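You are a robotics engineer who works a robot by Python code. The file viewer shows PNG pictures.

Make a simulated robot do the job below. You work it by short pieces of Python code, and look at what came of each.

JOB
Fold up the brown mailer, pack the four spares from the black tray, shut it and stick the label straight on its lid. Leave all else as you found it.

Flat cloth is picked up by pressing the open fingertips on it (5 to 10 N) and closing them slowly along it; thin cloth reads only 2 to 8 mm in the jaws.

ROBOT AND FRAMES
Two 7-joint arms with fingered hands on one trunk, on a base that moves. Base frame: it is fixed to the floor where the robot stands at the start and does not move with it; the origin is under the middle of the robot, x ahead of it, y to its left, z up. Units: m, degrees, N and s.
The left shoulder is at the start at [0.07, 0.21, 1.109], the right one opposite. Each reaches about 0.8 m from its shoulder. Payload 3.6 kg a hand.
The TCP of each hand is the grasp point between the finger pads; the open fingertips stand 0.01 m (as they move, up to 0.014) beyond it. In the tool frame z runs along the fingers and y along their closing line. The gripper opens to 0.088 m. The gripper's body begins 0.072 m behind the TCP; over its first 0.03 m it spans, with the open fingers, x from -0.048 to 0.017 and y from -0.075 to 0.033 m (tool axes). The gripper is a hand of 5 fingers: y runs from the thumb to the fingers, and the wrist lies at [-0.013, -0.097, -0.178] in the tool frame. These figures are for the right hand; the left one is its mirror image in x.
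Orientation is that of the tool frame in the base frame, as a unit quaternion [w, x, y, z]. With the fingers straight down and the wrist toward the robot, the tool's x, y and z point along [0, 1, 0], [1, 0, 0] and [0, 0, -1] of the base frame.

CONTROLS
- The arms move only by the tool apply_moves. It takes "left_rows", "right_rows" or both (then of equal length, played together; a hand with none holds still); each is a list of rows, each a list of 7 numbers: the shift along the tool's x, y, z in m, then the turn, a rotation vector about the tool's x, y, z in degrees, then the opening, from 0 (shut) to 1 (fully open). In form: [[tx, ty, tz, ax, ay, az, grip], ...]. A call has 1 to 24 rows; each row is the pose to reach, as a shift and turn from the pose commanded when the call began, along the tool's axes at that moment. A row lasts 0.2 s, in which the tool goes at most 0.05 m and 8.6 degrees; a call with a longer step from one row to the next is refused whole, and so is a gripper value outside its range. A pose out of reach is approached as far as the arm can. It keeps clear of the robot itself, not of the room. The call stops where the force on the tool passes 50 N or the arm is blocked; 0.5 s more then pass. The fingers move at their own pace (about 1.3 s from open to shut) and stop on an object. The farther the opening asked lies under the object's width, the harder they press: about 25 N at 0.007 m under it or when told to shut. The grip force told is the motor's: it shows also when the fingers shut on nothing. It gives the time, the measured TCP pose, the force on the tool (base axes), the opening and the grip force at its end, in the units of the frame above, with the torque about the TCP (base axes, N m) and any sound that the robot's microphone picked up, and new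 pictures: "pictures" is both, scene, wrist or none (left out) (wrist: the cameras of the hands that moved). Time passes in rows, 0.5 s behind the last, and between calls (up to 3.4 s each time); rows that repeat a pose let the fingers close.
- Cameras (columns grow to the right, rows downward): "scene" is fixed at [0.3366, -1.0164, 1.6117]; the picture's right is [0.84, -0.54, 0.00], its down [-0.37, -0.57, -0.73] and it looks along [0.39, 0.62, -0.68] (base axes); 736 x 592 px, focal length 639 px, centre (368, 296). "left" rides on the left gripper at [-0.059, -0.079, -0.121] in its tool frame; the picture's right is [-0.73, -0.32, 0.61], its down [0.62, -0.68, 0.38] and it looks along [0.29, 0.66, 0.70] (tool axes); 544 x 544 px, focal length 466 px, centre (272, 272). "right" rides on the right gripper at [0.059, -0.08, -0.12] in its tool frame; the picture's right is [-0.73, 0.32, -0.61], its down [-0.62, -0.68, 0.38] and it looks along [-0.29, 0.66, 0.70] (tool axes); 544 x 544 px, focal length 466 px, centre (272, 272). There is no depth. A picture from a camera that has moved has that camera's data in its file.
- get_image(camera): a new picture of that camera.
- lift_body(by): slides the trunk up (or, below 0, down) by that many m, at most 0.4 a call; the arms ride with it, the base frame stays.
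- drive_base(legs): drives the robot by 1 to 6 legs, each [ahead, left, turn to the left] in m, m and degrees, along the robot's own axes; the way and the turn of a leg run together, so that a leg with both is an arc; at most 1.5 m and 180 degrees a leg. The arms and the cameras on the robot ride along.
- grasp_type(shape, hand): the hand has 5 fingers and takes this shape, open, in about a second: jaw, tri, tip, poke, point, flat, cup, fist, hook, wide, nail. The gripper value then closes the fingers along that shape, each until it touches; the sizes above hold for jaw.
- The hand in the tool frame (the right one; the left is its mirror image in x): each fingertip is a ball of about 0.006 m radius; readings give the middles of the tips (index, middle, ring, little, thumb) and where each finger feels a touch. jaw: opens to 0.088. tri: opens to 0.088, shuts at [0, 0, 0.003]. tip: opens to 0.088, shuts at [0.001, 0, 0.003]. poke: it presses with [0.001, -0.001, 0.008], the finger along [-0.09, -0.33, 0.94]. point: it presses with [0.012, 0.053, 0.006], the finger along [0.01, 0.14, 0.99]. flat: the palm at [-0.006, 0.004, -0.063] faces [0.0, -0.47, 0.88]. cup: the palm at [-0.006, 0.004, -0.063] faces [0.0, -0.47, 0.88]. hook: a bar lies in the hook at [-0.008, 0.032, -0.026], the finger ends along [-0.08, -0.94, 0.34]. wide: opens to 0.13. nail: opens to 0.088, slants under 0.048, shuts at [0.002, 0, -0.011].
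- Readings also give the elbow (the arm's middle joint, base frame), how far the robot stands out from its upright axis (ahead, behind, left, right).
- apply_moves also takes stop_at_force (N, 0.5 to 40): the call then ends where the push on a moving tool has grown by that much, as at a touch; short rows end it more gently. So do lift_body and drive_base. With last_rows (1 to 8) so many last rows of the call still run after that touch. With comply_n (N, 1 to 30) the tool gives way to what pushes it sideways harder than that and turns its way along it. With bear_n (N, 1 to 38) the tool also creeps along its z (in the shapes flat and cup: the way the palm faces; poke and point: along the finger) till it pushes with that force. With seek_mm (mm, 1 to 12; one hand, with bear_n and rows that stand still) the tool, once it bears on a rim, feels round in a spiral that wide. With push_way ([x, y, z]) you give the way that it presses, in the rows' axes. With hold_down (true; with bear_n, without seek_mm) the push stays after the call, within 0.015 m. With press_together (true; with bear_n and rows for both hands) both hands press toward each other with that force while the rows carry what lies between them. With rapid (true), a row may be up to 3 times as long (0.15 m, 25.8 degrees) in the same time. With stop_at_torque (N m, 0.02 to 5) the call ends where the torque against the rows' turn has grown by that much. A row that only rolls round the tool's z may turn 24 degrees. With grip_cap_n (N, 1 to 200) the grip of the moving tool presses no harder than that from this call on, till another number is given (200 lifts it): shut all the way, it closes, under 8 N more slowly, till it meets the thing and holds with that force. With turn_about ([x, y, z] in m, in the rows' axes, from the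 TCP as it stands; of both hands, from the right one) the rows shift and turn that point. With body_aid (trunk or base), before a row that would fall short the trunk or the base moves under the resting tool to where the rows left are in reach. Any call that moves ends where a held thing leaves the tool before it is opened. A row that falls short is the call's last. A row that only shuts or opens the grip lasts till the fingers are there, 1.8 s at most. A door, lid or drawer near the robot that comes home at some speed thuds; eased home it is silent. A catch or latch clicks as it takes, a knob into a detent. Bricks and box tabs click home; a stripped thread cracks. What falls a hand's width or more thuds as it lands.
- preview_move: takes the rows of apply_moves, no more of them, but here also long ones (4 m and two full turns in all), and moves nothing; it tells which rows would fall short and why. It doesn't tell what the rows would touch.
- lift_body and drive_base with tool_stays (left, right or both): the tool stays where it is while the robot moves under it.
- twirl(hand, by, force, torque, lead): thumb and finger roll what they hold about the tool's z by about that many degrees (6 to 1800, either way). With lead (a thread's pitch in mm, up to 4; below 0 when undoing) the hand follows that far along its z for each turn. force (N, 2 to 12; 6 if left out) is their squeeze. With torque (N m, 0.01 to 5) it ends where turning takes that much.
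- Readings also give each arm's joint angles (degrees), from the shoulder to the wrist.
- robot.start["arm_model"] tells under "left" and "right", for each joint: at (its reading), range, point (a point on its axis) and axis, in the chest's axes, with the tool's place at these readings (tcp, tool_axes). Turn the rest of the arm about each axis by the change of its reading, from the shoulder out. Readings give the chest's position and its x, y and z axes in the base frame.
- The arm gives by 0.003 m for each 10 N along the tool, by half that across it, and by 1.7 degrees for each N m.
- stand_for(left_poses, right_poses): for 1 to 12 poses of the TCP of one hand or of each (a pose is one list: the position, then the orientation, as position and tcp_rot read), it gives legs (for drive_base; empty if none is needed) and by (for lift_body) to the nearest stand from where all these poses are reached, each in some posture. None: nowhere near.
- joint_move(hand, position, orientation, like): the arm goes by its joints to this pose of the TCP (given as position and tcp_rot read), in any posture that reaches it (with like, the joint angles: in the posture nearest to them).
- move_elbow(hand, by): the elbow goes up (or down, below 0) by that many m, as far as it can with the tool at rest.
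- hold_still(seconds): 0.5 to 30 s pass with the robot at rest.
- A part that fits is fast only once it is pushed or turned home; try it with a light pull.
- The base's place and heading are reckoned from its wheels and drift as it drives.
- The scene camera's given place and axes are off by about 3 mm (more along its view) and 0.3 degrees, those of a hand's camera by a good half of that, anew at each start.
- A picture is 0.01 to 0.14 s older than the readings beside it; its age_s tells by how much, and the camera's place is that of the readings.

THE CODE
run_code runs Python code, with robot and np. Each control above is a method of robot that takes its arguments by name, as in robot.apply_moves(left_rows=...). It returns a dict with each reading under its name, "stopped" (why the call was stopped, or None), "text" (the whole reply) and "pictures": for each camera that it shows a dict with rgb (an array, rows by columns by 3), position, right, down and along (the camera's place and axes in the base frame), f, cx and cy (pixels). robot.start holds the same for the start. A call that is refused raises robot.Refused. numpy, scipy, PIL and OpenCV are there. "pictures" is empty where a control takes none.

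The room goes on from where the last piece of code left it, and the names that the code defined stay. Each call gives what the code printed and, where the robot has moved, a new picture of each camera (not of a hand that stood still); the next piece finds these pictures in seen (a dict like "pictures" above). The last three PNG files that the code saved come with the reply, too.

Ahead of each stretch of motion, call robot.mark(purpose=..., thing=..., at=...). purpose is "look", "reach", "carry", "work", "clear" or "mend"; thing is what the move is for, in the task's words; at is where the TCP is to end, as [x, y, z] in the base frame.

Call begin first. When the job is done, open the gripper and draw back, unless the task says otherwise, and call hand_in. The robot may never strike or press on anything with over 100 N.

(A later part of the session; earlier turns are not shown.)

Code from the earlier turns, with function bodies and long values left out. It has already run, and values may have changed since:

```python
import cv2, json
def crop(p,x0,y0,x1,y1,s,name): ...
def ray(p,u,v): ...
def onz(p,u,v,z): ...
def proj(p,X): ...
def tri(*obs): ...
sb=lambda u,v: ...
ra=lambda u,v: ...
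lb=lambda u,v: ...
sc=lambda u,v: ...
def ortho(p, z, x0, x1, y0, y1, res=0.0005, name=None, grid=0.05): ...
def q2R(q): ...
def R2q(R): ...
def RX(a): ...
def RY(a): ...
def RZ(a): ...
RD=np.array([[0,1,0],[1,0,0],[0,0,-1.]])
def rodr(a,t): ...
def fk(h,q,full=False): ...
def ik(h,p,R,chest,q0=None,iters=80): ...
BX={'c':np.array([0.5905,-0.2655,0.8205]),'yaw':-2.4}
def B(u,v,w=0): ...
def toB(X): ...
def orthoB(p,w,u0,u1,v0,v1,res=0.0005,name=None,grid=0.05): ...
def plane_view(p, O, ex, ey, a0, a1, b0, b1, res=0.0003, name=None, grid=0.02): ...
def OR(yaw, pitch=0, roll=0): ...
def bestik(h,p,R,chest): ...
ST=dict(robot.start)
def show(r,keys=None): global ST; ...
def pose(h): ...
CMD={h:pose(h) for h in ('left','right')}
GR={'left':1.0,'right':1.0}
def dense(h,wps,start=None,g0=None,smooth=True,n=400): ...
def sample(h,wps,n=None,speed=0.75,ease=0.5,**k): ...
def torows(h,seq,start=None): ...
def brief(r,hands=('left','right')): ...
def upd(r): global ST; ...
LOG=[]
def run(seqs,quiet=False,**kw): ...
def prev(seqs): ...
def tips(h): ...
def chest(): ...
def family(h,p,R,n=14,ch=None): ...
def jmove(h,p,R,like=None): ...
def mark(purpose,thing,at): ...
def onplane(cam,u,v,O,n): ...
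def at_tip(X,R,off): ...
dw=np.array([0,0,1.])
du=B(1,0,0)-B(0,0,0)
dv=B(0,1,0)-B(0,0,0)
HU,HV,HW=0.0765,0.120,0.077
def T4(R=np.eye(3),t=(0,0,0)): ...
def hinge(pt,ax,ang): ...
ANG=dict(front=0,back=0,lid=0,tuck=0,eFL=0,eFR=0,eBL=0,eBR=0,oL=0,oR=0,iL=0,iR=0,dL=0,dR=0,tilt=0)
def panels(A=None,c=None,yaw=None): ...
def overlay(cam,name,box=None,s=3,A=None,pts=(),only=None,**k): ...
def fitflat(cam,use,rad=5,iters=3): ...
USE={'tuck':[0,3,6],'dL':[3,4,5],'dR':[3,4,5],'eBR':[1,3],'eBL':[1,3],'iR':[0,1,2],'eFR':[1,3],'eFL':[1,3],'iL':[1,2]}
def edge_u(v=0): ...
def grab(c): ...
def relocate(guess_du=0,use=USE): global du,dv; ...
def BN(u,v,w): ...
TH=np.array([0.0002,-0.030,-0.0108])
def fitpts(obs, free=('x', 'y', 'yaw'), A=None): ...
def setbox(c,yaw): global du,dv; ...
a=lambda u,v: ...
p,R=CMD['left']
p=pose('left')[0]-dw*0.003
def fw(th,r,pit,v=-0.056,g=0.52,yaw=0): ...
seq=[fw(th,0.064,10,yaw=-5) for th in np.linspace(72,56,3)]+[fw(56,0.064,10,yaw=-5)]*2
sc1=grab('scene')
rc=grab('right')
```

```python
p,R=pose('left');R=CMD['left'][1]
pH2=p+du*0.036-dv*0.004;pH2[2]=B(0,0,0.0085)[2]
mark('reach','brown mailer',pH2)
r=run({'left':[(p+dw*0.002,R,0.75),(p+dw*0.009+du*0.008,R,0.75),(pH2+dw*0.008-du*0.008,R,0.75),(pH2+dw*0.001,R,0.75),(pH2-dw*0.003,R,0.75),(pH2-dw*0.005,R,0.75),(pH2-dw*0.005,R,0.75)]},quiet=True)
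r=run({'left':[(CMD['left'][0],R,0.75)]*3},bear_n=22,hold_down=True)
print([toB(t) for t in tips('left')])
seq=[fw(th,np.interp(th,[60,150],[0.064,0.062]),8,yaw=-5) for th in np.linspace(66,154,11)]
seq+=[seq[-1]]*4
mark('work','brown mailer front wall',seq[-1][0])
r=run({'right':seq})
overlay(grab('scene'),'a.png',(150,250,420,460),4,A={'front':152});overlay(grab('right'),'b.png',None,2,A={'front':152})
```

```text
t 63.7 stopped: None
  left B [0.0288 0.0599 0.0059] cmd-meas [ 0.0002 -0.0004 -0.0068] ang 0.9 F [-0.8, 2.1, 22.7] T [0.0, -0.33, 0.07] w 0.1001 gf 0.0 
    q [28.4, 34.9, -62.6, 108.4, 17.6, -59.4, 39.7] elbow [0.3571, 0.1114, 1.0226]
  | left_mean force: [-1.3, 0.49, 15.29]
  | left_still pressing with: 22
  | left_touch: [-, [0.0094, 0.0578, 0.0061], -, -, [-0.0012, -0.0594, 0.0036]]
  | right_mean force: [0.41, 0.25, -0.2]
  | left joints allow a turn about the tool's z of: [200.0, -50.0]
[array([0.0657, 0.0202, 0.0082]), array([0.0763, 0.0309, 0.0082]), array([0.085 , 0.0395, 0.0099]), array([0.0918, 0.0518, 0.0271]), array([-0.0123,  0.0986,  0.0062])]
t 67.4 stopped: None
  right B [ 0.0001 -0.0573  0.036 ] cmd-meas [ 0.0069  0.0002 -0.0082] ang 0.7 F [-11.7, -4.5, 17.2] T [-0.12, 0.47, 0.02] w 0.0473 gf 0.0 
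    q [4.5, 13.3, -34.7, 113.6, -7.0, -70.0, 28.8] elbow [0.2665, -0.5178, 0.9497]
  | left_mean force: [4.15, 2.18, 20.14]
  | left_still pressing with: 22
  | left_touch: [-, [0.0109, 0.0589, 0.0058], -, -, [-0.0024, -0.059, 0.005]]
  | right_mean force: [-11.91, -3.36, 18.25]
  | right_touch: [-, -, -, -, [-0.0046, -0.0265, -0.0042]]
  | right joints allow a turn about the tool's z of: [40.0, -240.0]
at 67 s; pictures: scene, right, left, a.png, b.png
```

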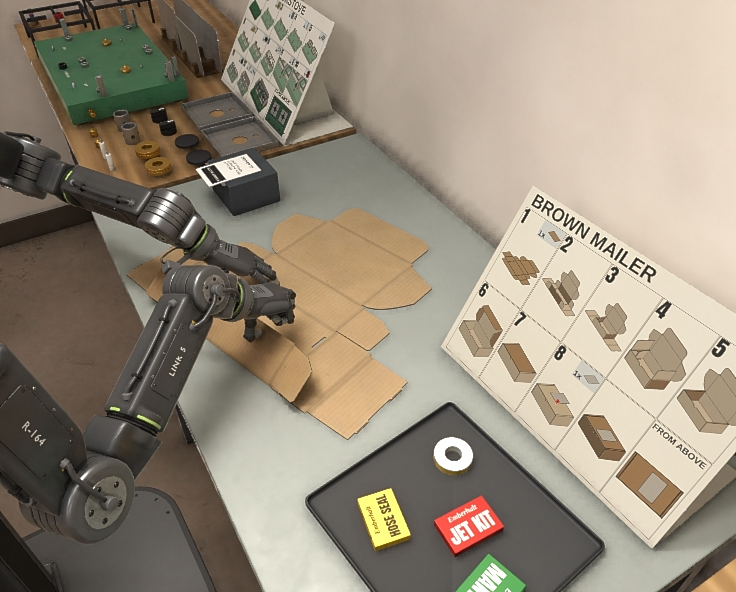

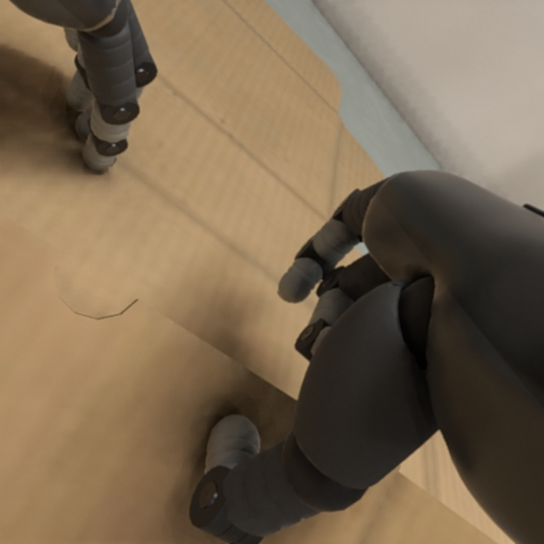

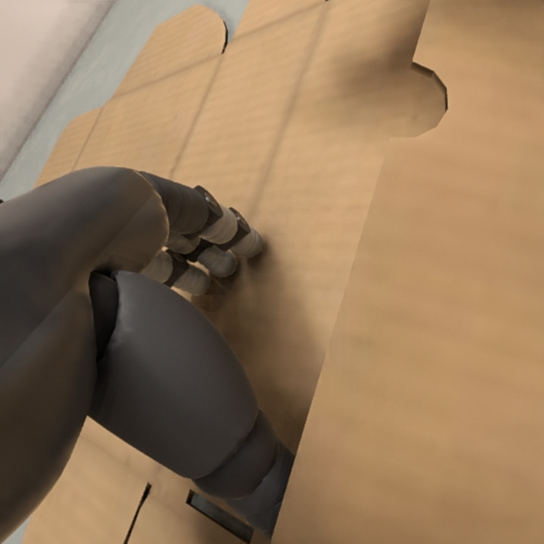

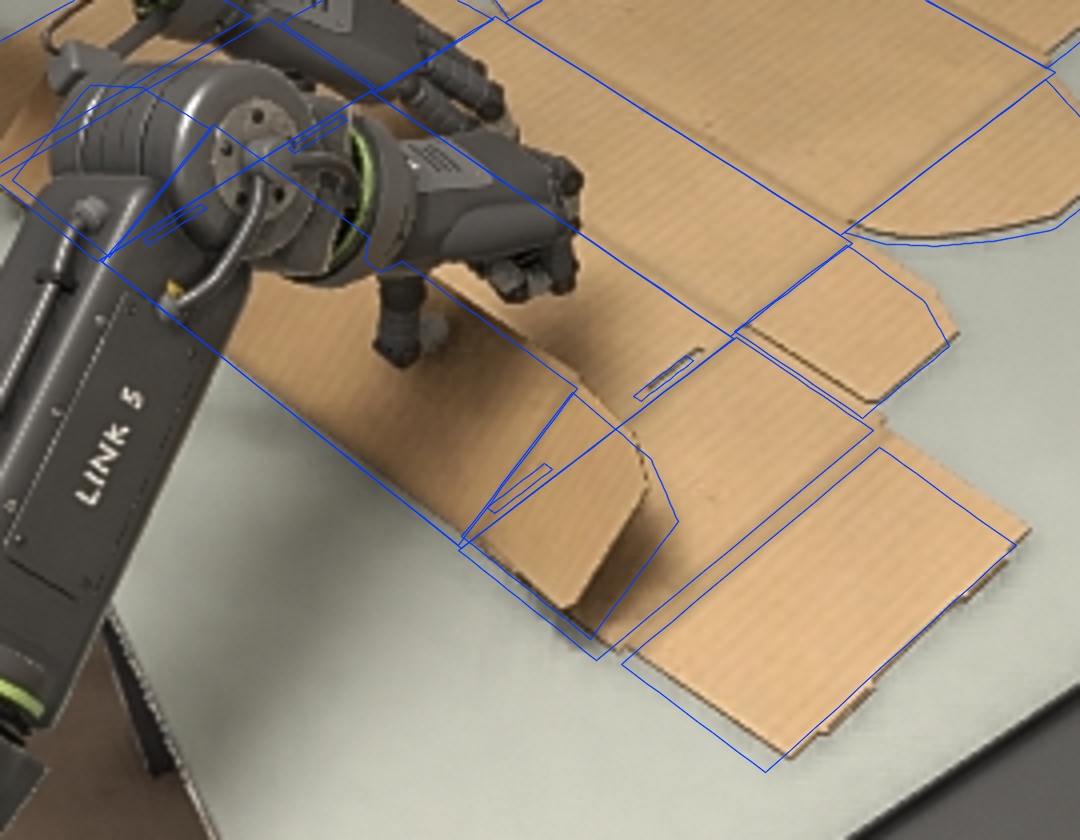

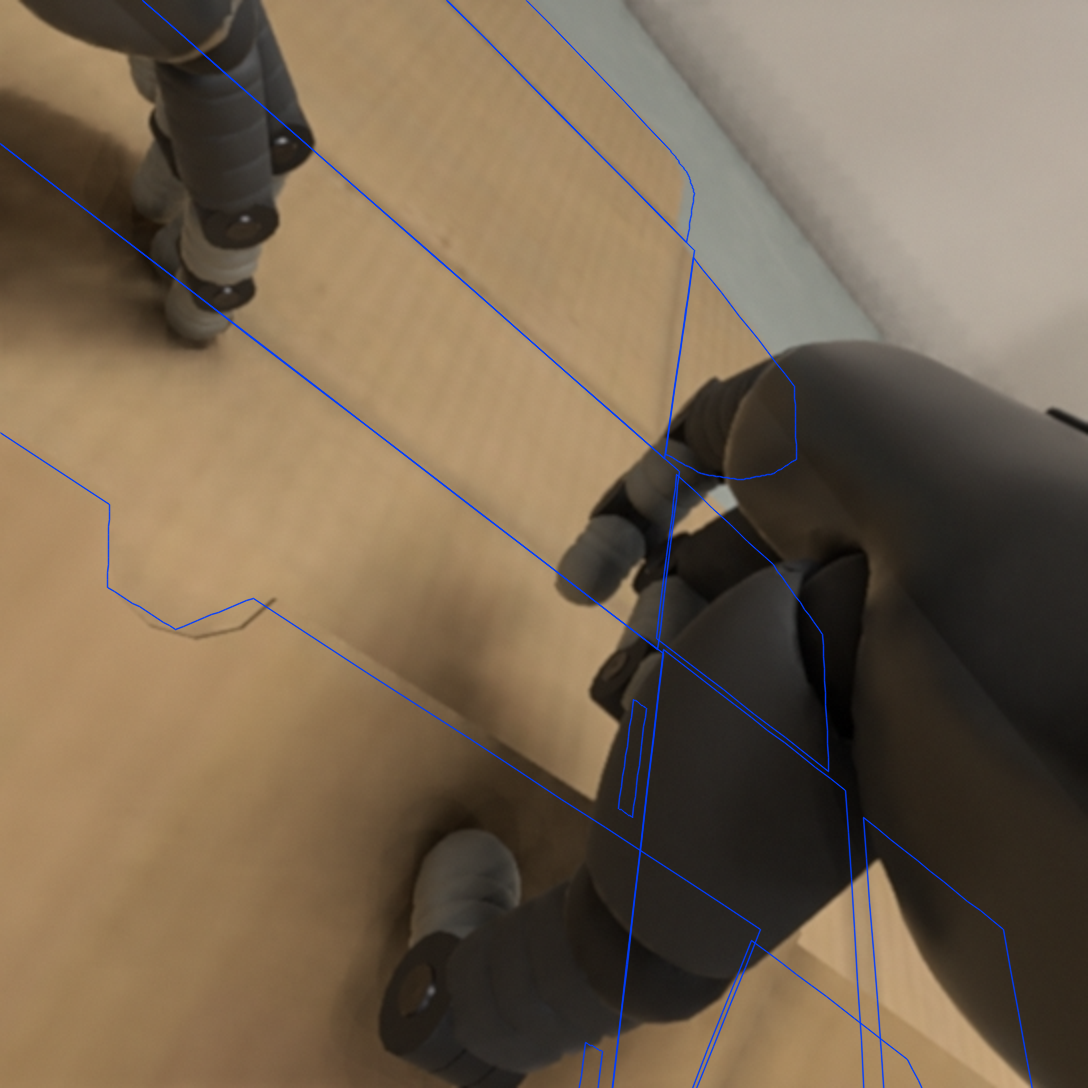

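```python
print(LOG[-3]['stopped'])
CMD['right']=(CMD['right'][0],CMD['right'][1])
seq=[fw(th,0.063,8,yaw=-5) for th in np.linspace(138,64,8)]
seq+=[seq[-1]]*2
mark('mend','brown mailer front wall',seq[-1][0])
r=run({'right':seq})
sc1=relocate([0],{k:v for k,v in USE.items() if k not in('eFR','eFL','iL')})
overlay(sc1,'a.png',(150,250,420,460),4,A={'front':75});overlay(grab('right'),'b.png',None,2,A={'front':75})
```

```text
stopped in row 5 (left hand): the held thing left the tool; the commanded pose is now the measured one
t 69.6 stopped: None
  right B [-0.083  -0.0575  0.0462] cmd-meas [ 0.003  -0.0007  0.0004] ang 0.5 F [0.2, -0.7, 0.3] T [0.01, -0.05, 0.01] w 0.0456 gf 0.0 
    q [-9.5, 20.0, -34.8, 130.1, -12.2, -71.4, 31.1] elbow [0.1927, -0.5536, 0.9548]
  | left_mean force: [0.78, 2.18, 22.86]
  | left_still pressing with: 22
  | left_touch: [-, [0.0115, 0.0585, 0.0073], -, -, [-0.0006, -0.0599, 0.0033]]
  | right_mean force: [-0.01, -0.14, 0.4]
  | right joints allow a turn about the tool's z of: [40.0, -300.0]
(array([ 0.5918, -0.2558, 16.5707]), np.int64(119), np.float64(0.2538495384293676))
edge u -0.17945062209631713 left [0.0284 0.0603 0.0071]
at 70 s; pictures: scene, right, a.png, b.png
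```

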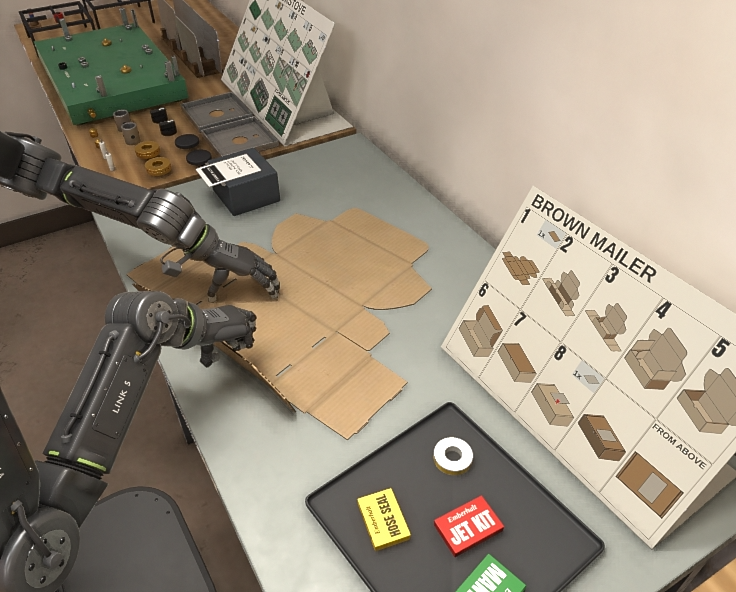

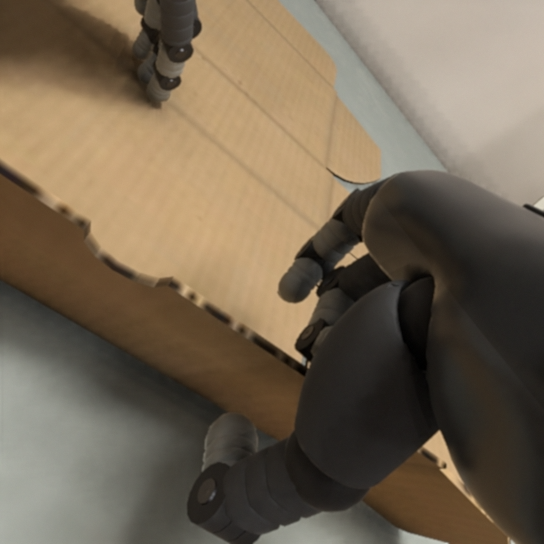

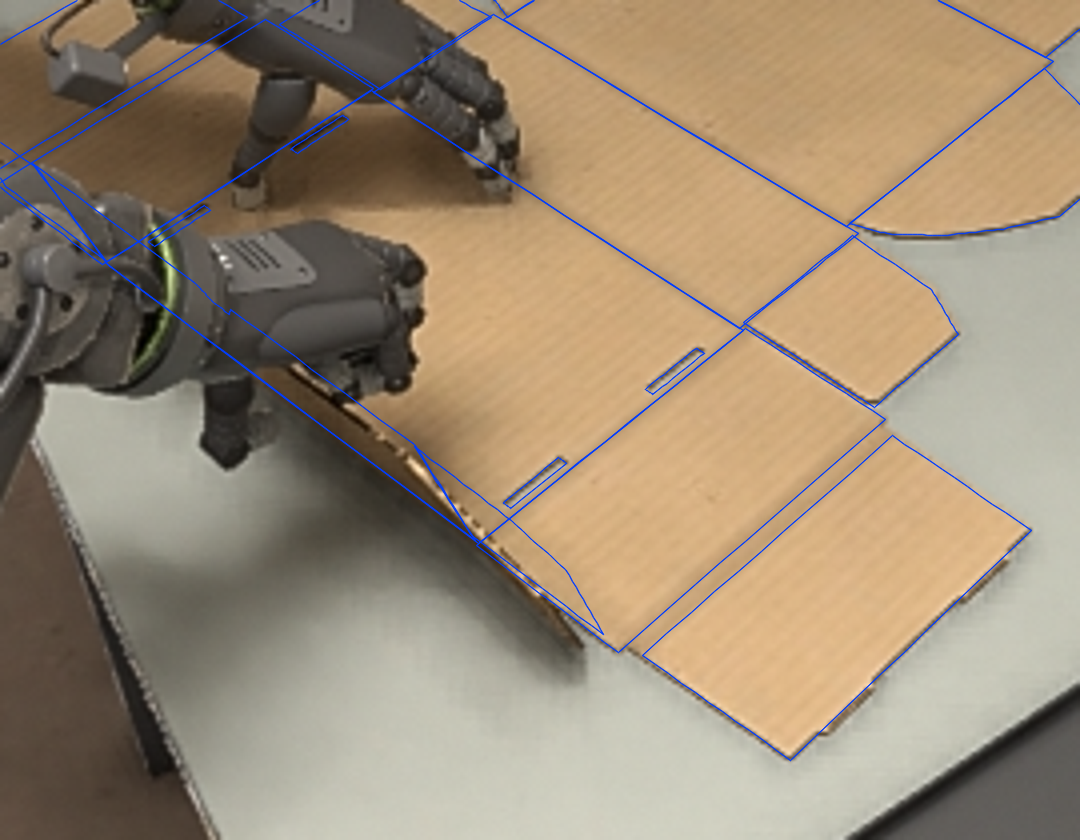

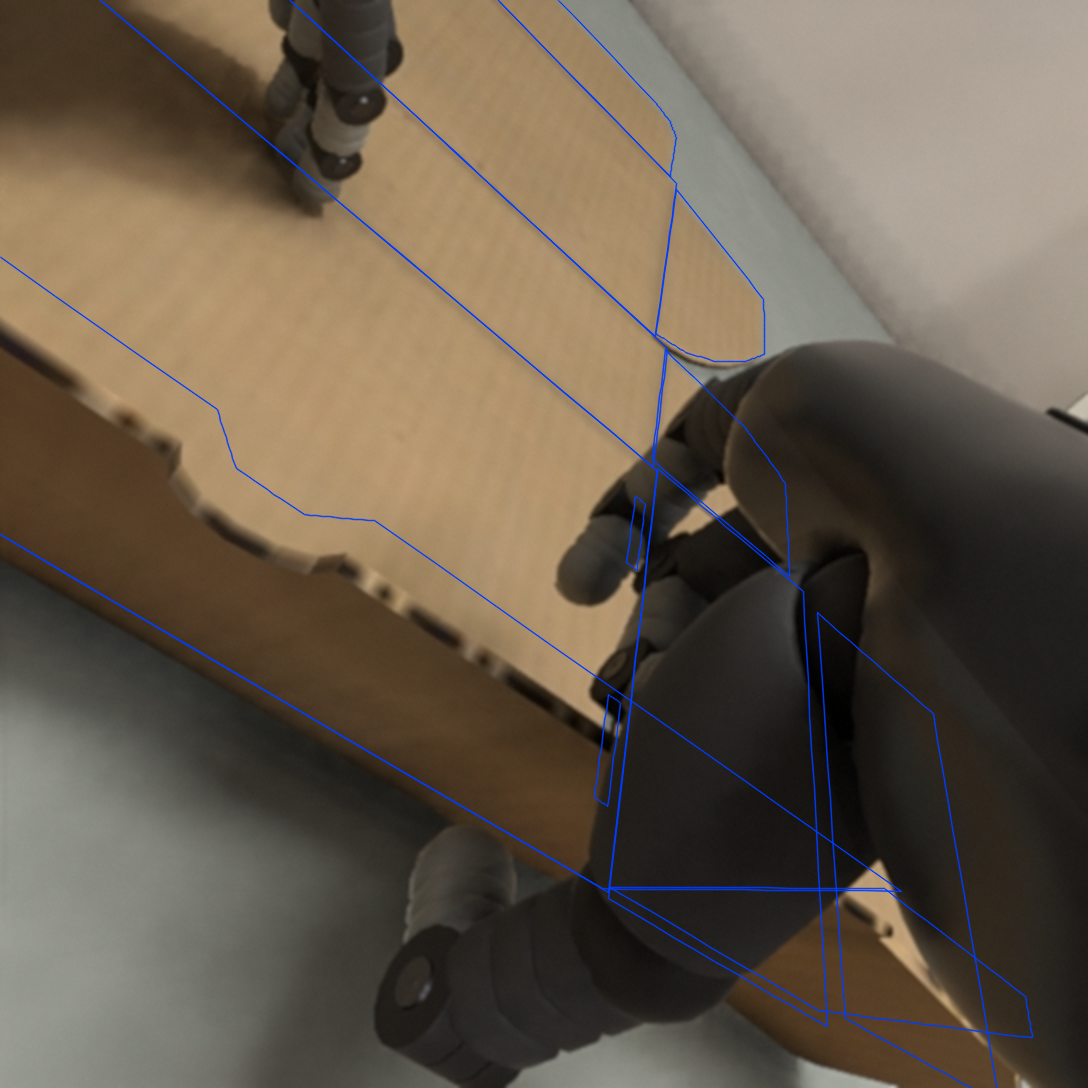

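```python
ANG['front']=70;ANG['eFR']=-11;ANG['eFL']=-11
MCP=np.array([[0.008,0.026,-0.063],[-0.009,0.026,-0.065],[-0.024,0.022,-0.063],[-0.038,0.014,-0.066]])
def handtips(shape,g):
    if shape in('jaw','wide'):
        w=g*(0.13 if shape=='wide' else 0.088);y=w/2+0.006;z=np.interp(w,[0,0.06,0.088,0.1,0.13],[0.003,0.003,0.0015,-0.001,-0.011])
        return np.array([[0.005,y,z],[-0.009,y,z+.001],[-0.023,y,z-.002],[-0.036,y-.002,z-.016],[0,-y,z]]),np.interp(w,[0,0.088,0.13],[0.016,0.004,0.002]),np.interp(w,[0,0.088],[0.012,0.002])
    if shape=='nail':
        y=g*0.044+0.007
        return np.array([[0,y,-0.011],[-0.0074,-0.003,-0.039],[-0.021,-0.006,-0.047],[-0.03,-0.007,-0.052],[0,-y,-0.011]]),0.022,0.02
    if shape=='flat': return FLAT,0,0
FLAT=np.array([[0.012,0.086,-0.022],[-0.008,0.089,-0.018],[-0.026,0.084,-0.02],[-0.044,0.065,-0.032],[0.034,0.02,-0.045]])
SH={'left':'wide','right':'nail'}
def spheres(h,p,R,g,shape=None,elbow=None):
    shape=shape or SH[h];tp,bf,bt=handtips(shape,g)
    S_=[(-0.013,-0.097,-0.178,0.055,'wrist'),(-0.013,-0.055,-0.122,0.036,'flange'),(-0.013,-0.075,-0.148,0.04,'flange'),(0.003,-0.02,-0.092,0.017,'palm'),(-0.028,-0.02,-0.092,0.017,'palm'),(0.004,0.005,-0.078,0.014,'palm'),(-0.014,0.008,-0.078,0.014,'palm'),(-0.034,0.0,-0.076,0.013,'palm'),(0.062,-0.088,-0.13,0.022,'cam'),(0.04,-0.08,-0.14,0.012,'cam')]
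    for i in range(4):
        for t in np.linspace(0,1,7):
            x=MCP[i]+(tp[i]-MCP[i])*t+np.array([0,1,0.4*(shape=='nail' and i>0)*2])*bf*np.sin(np.pi*t)*(0.6 if shape=='nail' and i>0 else 1);S_.append((*x,0.009-0.003*t,'f%d'%i))
    b=np.array([0.003,-0.02,-0.075])
    for t in np.linspace(0,1,8):
        x=b+(tp[4]-b)*t+np.array([0,-1,0])*bt*np.sin(np.pi*t**1.6);S_.append((*x,0.013-0.007*t,'th'))
    C=np.array([s[:3] for s in S_]);r=np.array([s[3] for s in S_]);nm=[s[4] for s in S_]
    if h=='left': C=C*[-1,1,1]
    C=C@R.T+p
    if elbow is not None:
        E=C[0]+(np.array(elbow)-C[0])*np.linspace(.2,1,6)[:,None];C=np.vstack([C,E]);r=np.r_[r,[0.048]*6];nm=nm+['arm']*6
    return C,r,nm
def polydist(C,pl):
    n=np.cross(pl[1]-pl[0],pl[-1]-pl[0]);n/=np.linalg.norm(n)
    e1=(pl[1]-pl[0])/np.linalg.norm(pl[1]-pl[0]);e2=np.cross(n,e1)
    q=np.c_[(pl-pl[0])@e1,(pl-pl[0])@e2].astype(np.float32)*1000;c=np.c_[(C-pl[0])@e1,(C-pl[0])@e2]*1000;h=(C-pl[0])@n
    d=np.array([max(0,-cv2.pointPolygonTest(q,(float(a),float(b)),True)) for a,b in c])/1000
    return np.hypot(d,h)-0.0015
def clear(h,s,A=None,shape=None,skip=(),top=2,**k):
    C,r,nm=spheres(h,*s,shape=shape);out=[]
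    for n,pl in panels(A,**k).items():
        if n.startswith('slot') or n in skip: continue
        d=polydist(C,pl)-r;i=d.argmin();out.append((round(float(d[i])*1000),n,nm[i]))
    d=C[:,2]-r-0.819;i=d.argmin();out.append((round(float(d[i])*1000),'table',nm[i]))
    return sorted(out)[:top]
def hh(sl,sr,shl=None,shr=None):
    a,ra,na=spheres('left',*sl,shape=shl);b,rb,nb=spheres('right',*sr,shape=shr)
    D=np.linalg.norm(a[:,None]-b[None],axis=-1)-ra[:,None]-rb[None];i,j=np.unravel_index(D.argmin(),D.shape);return round(float(D[i,j])*1000),na[i],nb[j]
def check(seqs,As=None,step=1,**k):
    n=max(len(s) for s in seqs.values())
    cur={h:(*CMD[h],GR[h]) for h in CMD}
    for i in range(0,n,step):
        st={h:(seqs[h][min(i,len(seqs[h])-1)] if h in seqs else cur[h]) for h in CMD}
        A=As[min(i,len(As)-1)] if As else None
        print(i,*[(h[0],clear(h,st[h],A,**k)) for h in seqs],'hh',hh(st['left'],st['right']))
def ORw(yaw,pitch=0,roll=0): return RZ(yaw)@RD@RX(-pitch)@RY(roll)
def wallpt(th,r,v): t=np.radians(th);return B(-HU-r*np.cos(t),v,r*np.sin(t))
pR,RR_=CMD['right'];pL_,RL_=pose('left')
RP=OR(0,16);pP=wallpt(70,0.056,-0.005)
upw=-RP[:,2]
sR=sample('right',[(pR+dw*0.05-du*0.012,None),(np.array([0.53,-0.47,0.94]),ORw(30,5)),(np.array([0.62,-0.60,0.91]),ORw(55,5))],n=12)
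sL=sample('left',[(pL_+dw*0.025,None,0.85),(B(0.0,0.055,0.10),OR(-25,5),0.6),(pP+upw*0.05+dv*0.005,RP,0.35),(pP,RP,0.33)],n=16)
check({'left':sL,'right':sR});prev({'left':sL,'right':sR})
```

```text
0 ('l', [(7, 'back', 'f1'), (7, 'base', 'th')]) ('r', [(11, 'front', 'th'), (48, 'eFR', 'f3')]) hh (87, 'cam', 'cam')
1 ('l', [(25, 'back', 'f1'), (25, 'base', 'th')]) ('r', [(28, 'front', 'th'), (68, 'eFR', 'f3')]) hh (94, 'cam', 'palm')
2 ('l', [(40, 'base', 'th'), (41, 'back', 'f1')]) ('r', [(38, 'front', 'th'), (67, 'eFR', 'th')]) hh (96, 'cam', 'palm')
3 ('l', [(55, 'base', 'th'), (58, 'back', 'f1')]) ('r', [(48, 'front', 'th'), (56, 'eFR', 'th')]) hh (114, 'cam', 'cam')
4 ('l', [(66, 'front', 'th'), (71, 'base', 'th')]) ('r', [(55, 'front', 'f0'), (57, 'eFR', 'f0')]) hh (143, 'cam', 'cam')
5 ('l', [(63, 'front', 'th'), (73, 'eFL', 'th')]) ('r', [(64, 'eFR', 'f0'), (73, 'front', 'f0')]) hh (176, 'cam', 'cam')
6 ('l', [(57, 'front', 'th'), (71, 'eFL', 'th')]) ('r', [(72, 'eFR', 'f0'), (95, 'front', 'f0')]) hh (202, 'cam', 'cam')
7 ('l', [(42, 'front', 'th'), (67, 'eFL', 'th')]) ('r', [(84, 'eFR', 'f0'), (120, 'front', 'f0')]) hh (219, 'cam', 'cam')
8 ('l', [(23, 'front', 'th'), (70, 'eFL', 'th')]) ('r', [(98, 'eFR', 'f0'), (114, 'table', 'th')]) hh (229, 'cam', 'cam')
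9 ('l', [(11, 'front', 'th'), (82, 'eFL', 'th')]) ('r', [(107, 'table', 'th'), (109, 'iR', 'f0')]) hh (239, 'cam', 'cam')
10 ('l', [(19, 'front', 'th'), (86, 'table', 'th')]) ('r', [(100, 'table', 'th'), (105, 'iR', 'f0')]) hh (249, 'cam', 'cam')
11 ('l', [(29, 'front', 'th'), (86, 'table', 'th')]) ('r', [(93, 'table', 'th'), (103, 'iR', 'f0')]) hh (258, 'cam', 'cam')
12 ('l', [(32, 'front', 'th'), (85, 'table', 'th')]) ('r', [(93, 'table', 'th'), (103, 'iR', 'f0')]) hh (249, 'cam', 'cam')
13 ('l', [(24, 'front', 'f1'), (74, 'table', 'th')]) ('r', [(93, 'table', 'th'), (103, 'iR', 'f0')]) hh (248, 'cam', 'cam')
14 ('l', [(20, 'front', 'f1'), (54, 'table', 'th')]) ('r', [(93, 'table', 'th'), (103, 'iR', 'f0')]) hh (247, 'cam', 'cam')
15 ('l', [(19, 'front', 'f3'), (38, 'table', 'th')]) ('r', [(93, 'table', 'th'), (103, 'iR', 'f0')]) hh (248, 'cam', 'cam')
left hand would fall short: row 11, 12, 13, 14, 15, 16 (row 11: the arm would meet the robot's body; short by 0.005 m and 1.0 degrees; the last pose is in reach with the trunk moved by 0.1 m; with body_aid the robot looks for a place from which the rows are in reach)
right hand would fall short: row 4, 5, 6, 7, 8, 9, 10, 11 (row 4: the arm would meet the robot's body; short by 0.013 m and 2.0 degrees; another posture of the arm reaches the last pose; with body_aid the robot looks for a place from which the rows are in reach)
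left fingertips at the last pose, as now bent (base frame): [[0.552, -0.276, 0.886], [0.549, -0.263, 0.884], [0.544, -0.249, 0.888], [0.534, -0.239, 0.904], [0.448, -0.302, 0.857]]
right fingertips at the last pose, as now bent (base frame): [[0.635, -0.575, 0.924], [0.621, -0.608, 0.95], [0.631, -0.618, 0.957], [0.637, -0.625, 0.963], [0.602, -0.624, 0.92]]
at 70 s; pictures: scene
```

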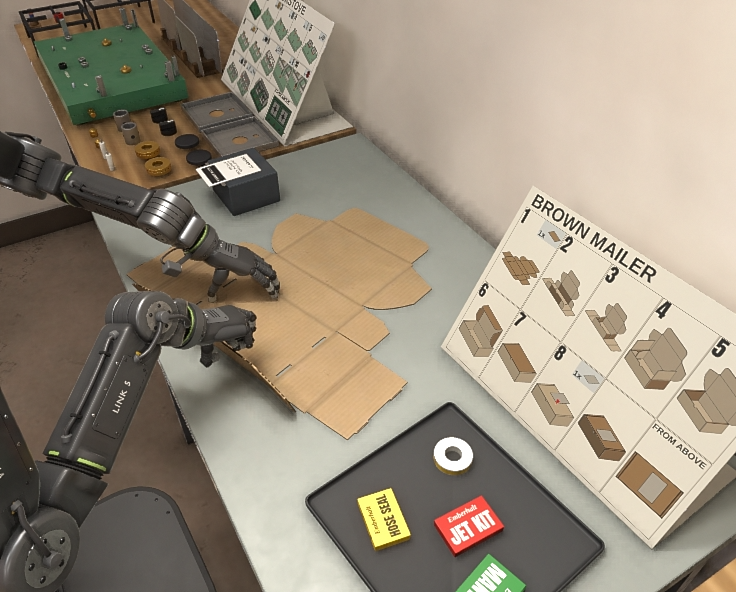

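```python
mark('clear','brown mailer',pose('left')[0]+dw*0.09)
z0=chest()[2]
r=robot.lift_body(by=0.09);upd(r);print(r['stopped'],chest())
if chest()[2]-z0<0.07:
    r=robot.lift_body(by=float(0.09-(chest()[2]-z0)));upd(r);print(r['stopped'],chest())
CMD={h:pose(h) for h in CMD};brief(r)
sc1=relocate([0],{k:v for k,v in USE.items() if k not in('eFR','eFL','iL')})
pR,RR_=CMD['right'];pL_,RL_=CMD['left']
RP=OR(-6,16);pP=wallpt(70,0.056,0.012)
upw=-RP[:,2]
sR=sample('right',[(np.array([0.54,-0.47,0.95]),ORw(28,5)),(np.array([0.64,-0.56,0.91]),ORw(42,8))],n=9)
sL=sample('left',[(pP+upw*0.055+dv*0.005,RP,0.38),(pP,RP,0.33)],n=13)
check({'left':sL,'right':sR},step=2);prev({'left':sL,'right':sR})
```

```text
None [ 0.1514 -0.2525  1.3394]
t 71.2 stopped: None
  left B [0.0273 0.0619 0.0849] cmd-meas [0. 0. 0.] ang 0.0 F [0.2, 0.4, -0.2] T [-0.02, -0.04, 0.0] w 0.0975 gf 0.1 
    q [28.0, 34.7, -63.1, 107.2, 17.3, -58.9, 39.9] elbow [0.3542, 0.1091, 1.1055]
  right B [-0.0861 -0.0535  0.1352] cmd-meas [0. 0. 0.] ang 0.0 F [0.1, -0.6, 0.3] T [0.01, 0.0, -0.02] w 0.0456 gf 0.0 
    q [-9.4, 20.3, -35.2, 130.2, -12.2, -71.6, 31.5] elbow [0.1938, -0.555, 1.0469]
(array([ 0.5911, -0.2562, 16.6485]), np.int64(118), np.float64(0.4367444000600262))
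edge u -0.17883734384410763 left [0.0282 0.0622 0.0849]
0 ('l', [(67, 'front', 'th'), (71, 'eFL', 'th')]) ('r', [(65, 'front', 'th'), (79, 'eFR', 'th')]) hh (84, 'cam', 'cam')
2 ('l', [(30, 'front', 'th'), (47, 'eFL', 'th')]) ('r', [(72, 'eFR', 'th'), (72, 'front', 'th')]) hh (113, 'cam', 'cam')
4 ('l', [(15, 'front', 'th'), (57, 'eFL', 'th')]) ('r', [(83, 'eFR', 'f0'), (102, 'front', 'f0')]) hh (158, 'cam', 'cam')
6 ('l', [(30, 'front', 'th'), (80, 'eFL', 'th')]) ('r', [(102, 'eFR', 'th'), (111, 'table', 'th')]) hh (204, 'cam', 'cam')
8 ('l', [(36, 'front', 'th'), (83, 'eFL', 'f3')]) ('r', [(92, 'table', 'th'), (96, 'iR', 'th')]) hh (239, 'cam', 'cam')
10 ('l', [(25, 'front', 'th'), (74, 'eFL', 'f3')]) ('r', [(92, 'table', 'th'), (96, 'iR', 'th')]) hh (228, 'cam', 'cam')
12 ('l', [(19, 'front', 'f0'), (38, 'table', 'th')]) ('r', [(92, 'table', 'th'), (96, 'iR', 'th')]) hh (226, 'cam', 'cam')
every row is in reach
left fingertips at the last pose, as now bent (base frame): [[0.547, -0.268, 0.89], [0.546, -0.253, 0.888], [0.542, -0.24, 0.892], [0.533, -0.229, 0.908], [0.443, -0.281, 0.86]]
right fingertips at the last pose, as now bent (base frame): [[0.66, -0.543, 0.925], [0.638, -0.572, 0.949], [0.644, -0.585, 0.956], [0.649, -0.593, 0.962], [0.616, -0.582, 0.918]]
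at 71 s; pictures: scene, right, left
```

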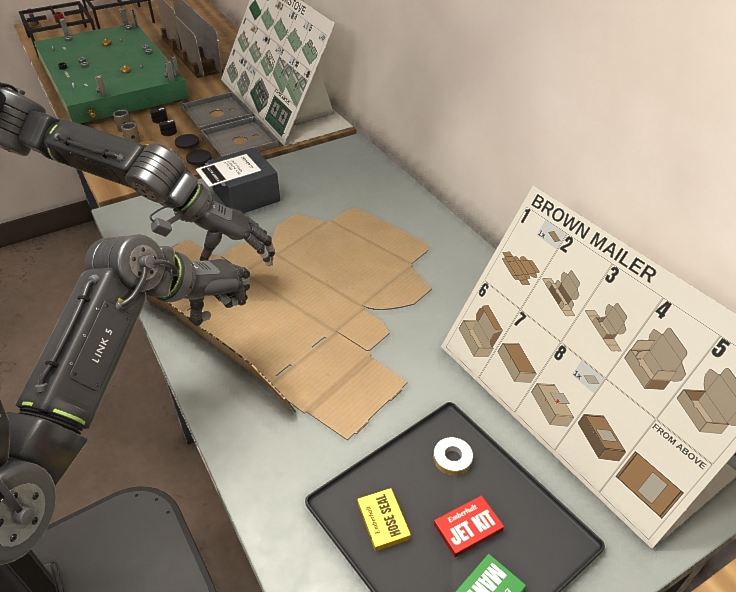

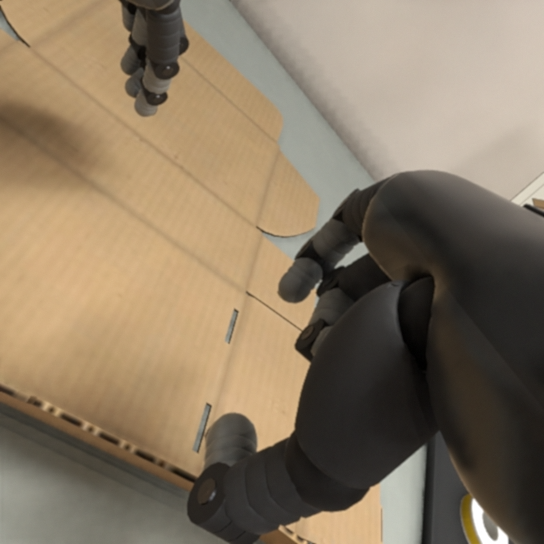

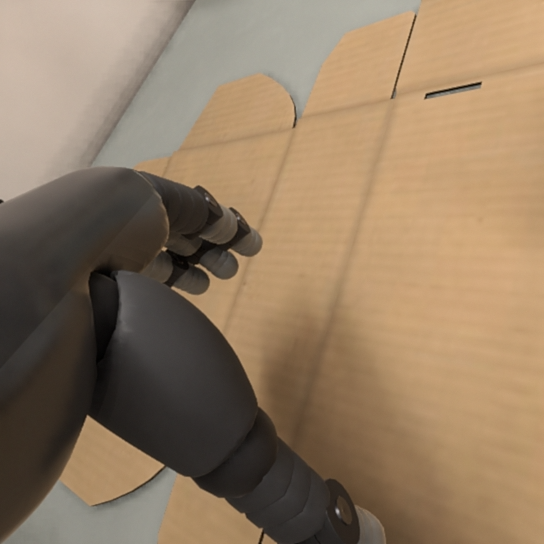

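```python
mark('reach','brown mailer front wall',pP)
r=run({'left':sL+[(pP,RP,0.0)],'right':sR},grip_cap_n=20)
r=robot.grasp_type(shape='flat',hand='right');upd(r);GR['right']=1.0;SH['right']='flat';brief(r);print(ST['right_fingertips'],ST['left_fingertips'])
FLAT=np.array(ST['right_fingertips'])
sc1=relocate([0],{k:v for k,v in USE.items() if k not in('eFR','eFL','iL','iR')})
```

```text
t 77.7 stopped: None
  left B [-0.0943  0.0094  0.0541] cmd-meas [-0.002   0.0021 -0.0015] ang 0.5 F [-0.4, 0.0, 1.6] T [0.05, -0.01, -0.07] w 0.0 gf 19.9 
    q [-11.7, 2.1, -52.3, 101.3, -57.1, -69.7, 70.2] elbow [0.1744, -0.0536, 1.0353]
  right B [-0.0421 -0.3065  0.0909] cmd-meas [ 0.0026  0.0019 -0.0014] ang 0.3 F [0.2, -0.5, 0.2] T [0.02, -0.01, 0.0] w 0.0456 gf 0.0 
    q [13.5, 56.8, -34.0, 89.2, 86.0, -35.4, -42.1] elbow [0.2831, -0.7115, 1.1696]
  | left_touch: [[-0.0052, 0.0009, 0.0033], [0.0088, -0.0006, 0.0038], [0.0219, -0.0033, 0.0006], -, [-0.0001, -0.0025, 0.002]]
  | left joints allow a turn about the tool's z of: [260.0, -20.0]
  | right joints allow a turn about the tool's z of: [10.0, -140.0]
t 78.6 stopped: None
  left B [-0.0943  0.0095  0.0541] cmd-meas [-0.002   0.002  -0.0015] ang 0.5 F [-0.7, -0.8, 0.1] T [0.03, 0.0, -0.08] w 0.0 gf 19.8 
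    q [-11.7, 2.1, -52.3, 101.4, -57.1, -69.8, 70.2] elbow [0.1744, -0.0536, 1.0353]
  right B [-0.0421 -0.3066  0.0909] cmd-meas [ 0.0026  0.002  -0.0014] ang 0.3 F [0.8, -0.5, -0.1] T [0.0, 0.0, 0.03] w 0.0807 gf 0.1 
    q [13.5, 56.8, -34.0, 89.2, 86.0, -35.5, -42.1] elbow [0.2831, -0.7115, 1.1696]
  | left_touch: [[-0.0047, 0.0017, 0.003], [0.0086, -0.0012, 0.0039], [0.0225, -0.0033, 0.001], -, [-0.0009, -0.0033, 0.0013]]
[[0.0093, 0.0782, -0.0175], [-0.009, 0.0863, -0.0129], [-0.0267, 0.0733, -0.0128], [-0.0472, 0.0567, -0.023], [0.0423, 0.0433, -0.0379]] [[-0.0037, 0.004, 0.0021], [0.009, 0.0025, 0.0045], [0.023, 0.001, 0.0008], [0.0362, 0.0011, -0.0102], [-0.0004, -0.0071, 0.002]]
(array([ 0.5903, -0.2521, 17.6229]), np.int64(100), np.float64(0.25966766479530273))
edge u -0.17887363430288622 left [-0.0946  0.0069  0.0541]
at 79 s; pictures: scene, right, left
```

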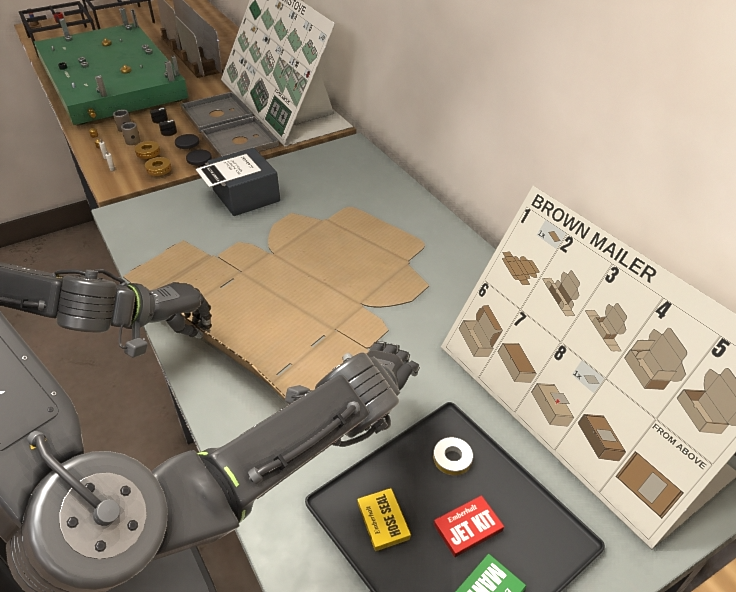

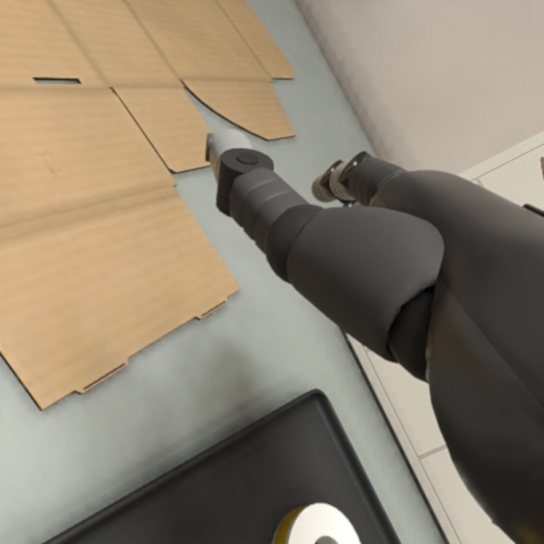

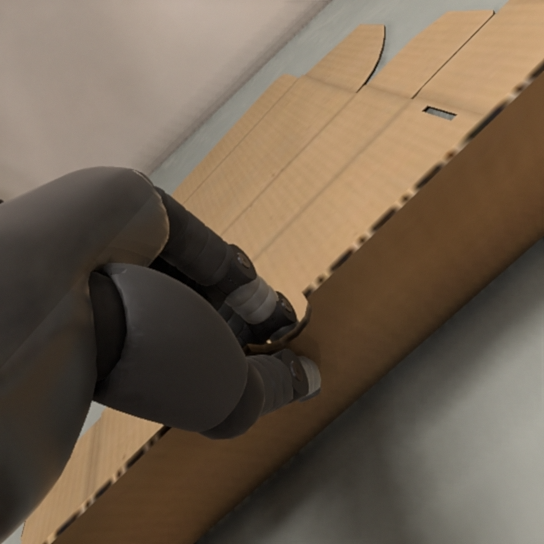

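```python
pL_,RL_=CMD['left'];relp=toB(pose('left')[0]);relR=RZ(BX['yaw']).T@RL_
cT=np.array([0.527,-0.235,0.8205]);yT=-17
def BT(u,v,w): return cT+RZ(yT)@np.array([u,v,w])
pLift=BT(*relp)+dw*0.08+RZ(yT)[:,0]*0.006;RLift=RZ(yT)@relR@RX(6)
sL=sample('left',[(pL_+dw*0.035-du*0.012,RZ(-5)@RL_@RX(2)),(pLift,RLift)],n=12,ease=0.8)
MT=FLAT[1]
RF=ORw(yT+72,8)
sR=sample('right',[(at_tip(BT(0.222,-0.225,0.085),RF,MT),RF)],n=12)
prev({'left':sL,'right':sR})
ins=[(at_tip(BT(0.225,-0.195,0.01),RF,MT),RF,1),(at_tip(BT(0.232,-0.135,0.008),RF,MT),RF,1)]
prev({'right':sR+ins})
```

```text
every row is in reach
left fingertips at the last pose, as now bent (base frame): [[0.447, -0.208, 0.953], [0.451, -0.196, 0.952], [0.455, -0.182, 0.955], [0.458, -0.17, 0.966], [0.438, -0.201, 0.952]]
right fingertips at the last pose, as now bent (base frame): [[0.653, -0.513, 0.911], [0.673, -0.516, 0.907], [0.681, -0.536, 0.905], [0.686, -0.564, 0.912], [0.604, -0.525, 0.925]]
every row is in reach
right fingertips at the last pose, as now bent (base frame): [[0.689, -0.43, 0.834], [0.709, -0.433, 0.83], [0.717, -0.453, 0.828], [0.722, -0.48, 0.836], [0.64, -0.441, 0.849]]
at 79 s; pictures: scene
```

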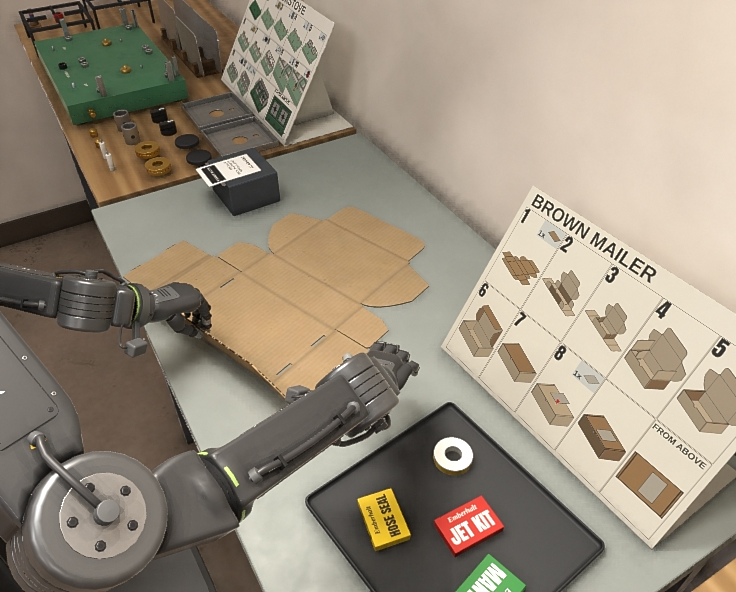

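```python
mark('carry','brown mailer',pLift)
r=run({'left':sL,'right':sR})
setbox(cT+RZ(yT)[:,0]*0.006,yT);BX['piv']=0.375
overlay(grab('scene'),'a.png',(100,180,480,490),3,A={'tilt':-10.2,'front':64});overlay(grab('right'),'b.png',None,2,A={'tilt':-10.2,'front':64})
```

```text
t 81.6 stopped: None
  left B [-0.122   0.0901  0.1349] cmd-meas [-0.0013  0.0006 -0.0008] ang 0.6 F [-0.6, 0.2, -0.6] T [0.03, -0.04, 0.05] w 0.0 gf 19.6 
    q [-15.4, 30.6, -47.0, 137.7, -17.6, -64.6, 34.6] elbow [0.1678, 0.0959, 1.0701]
  right B [-0.0724 -0.3207  0.0614] cmd-meas [ 0.001   0.0012 -0.0012] ang 0.2 F [0.1, -0.2, 0.0] T [0.04, 0.05, 0.0] w 0.0807 gf 0.0 
    q [12.8, 53.3, -30.6, 78.5, 101.1, -46.6, -71.2] elbow [0.2872, -0.699, 1.1552]
  | left_touch: [[-0.0062, 0.0029, 0.0029], [0.0064, -0.0022, 0.003], [0.0201, -0.007, -0.0011], -, [-0.0012, -0.0021, 0.0022]]
  | left joints allow a turn about the tool's z of: [290.0, -60.0]
  | right joints allow a turn about the tool's z of: [20.0, -120.0]
at 82 s; pictures: scene, right, left, a.png, b.png
```

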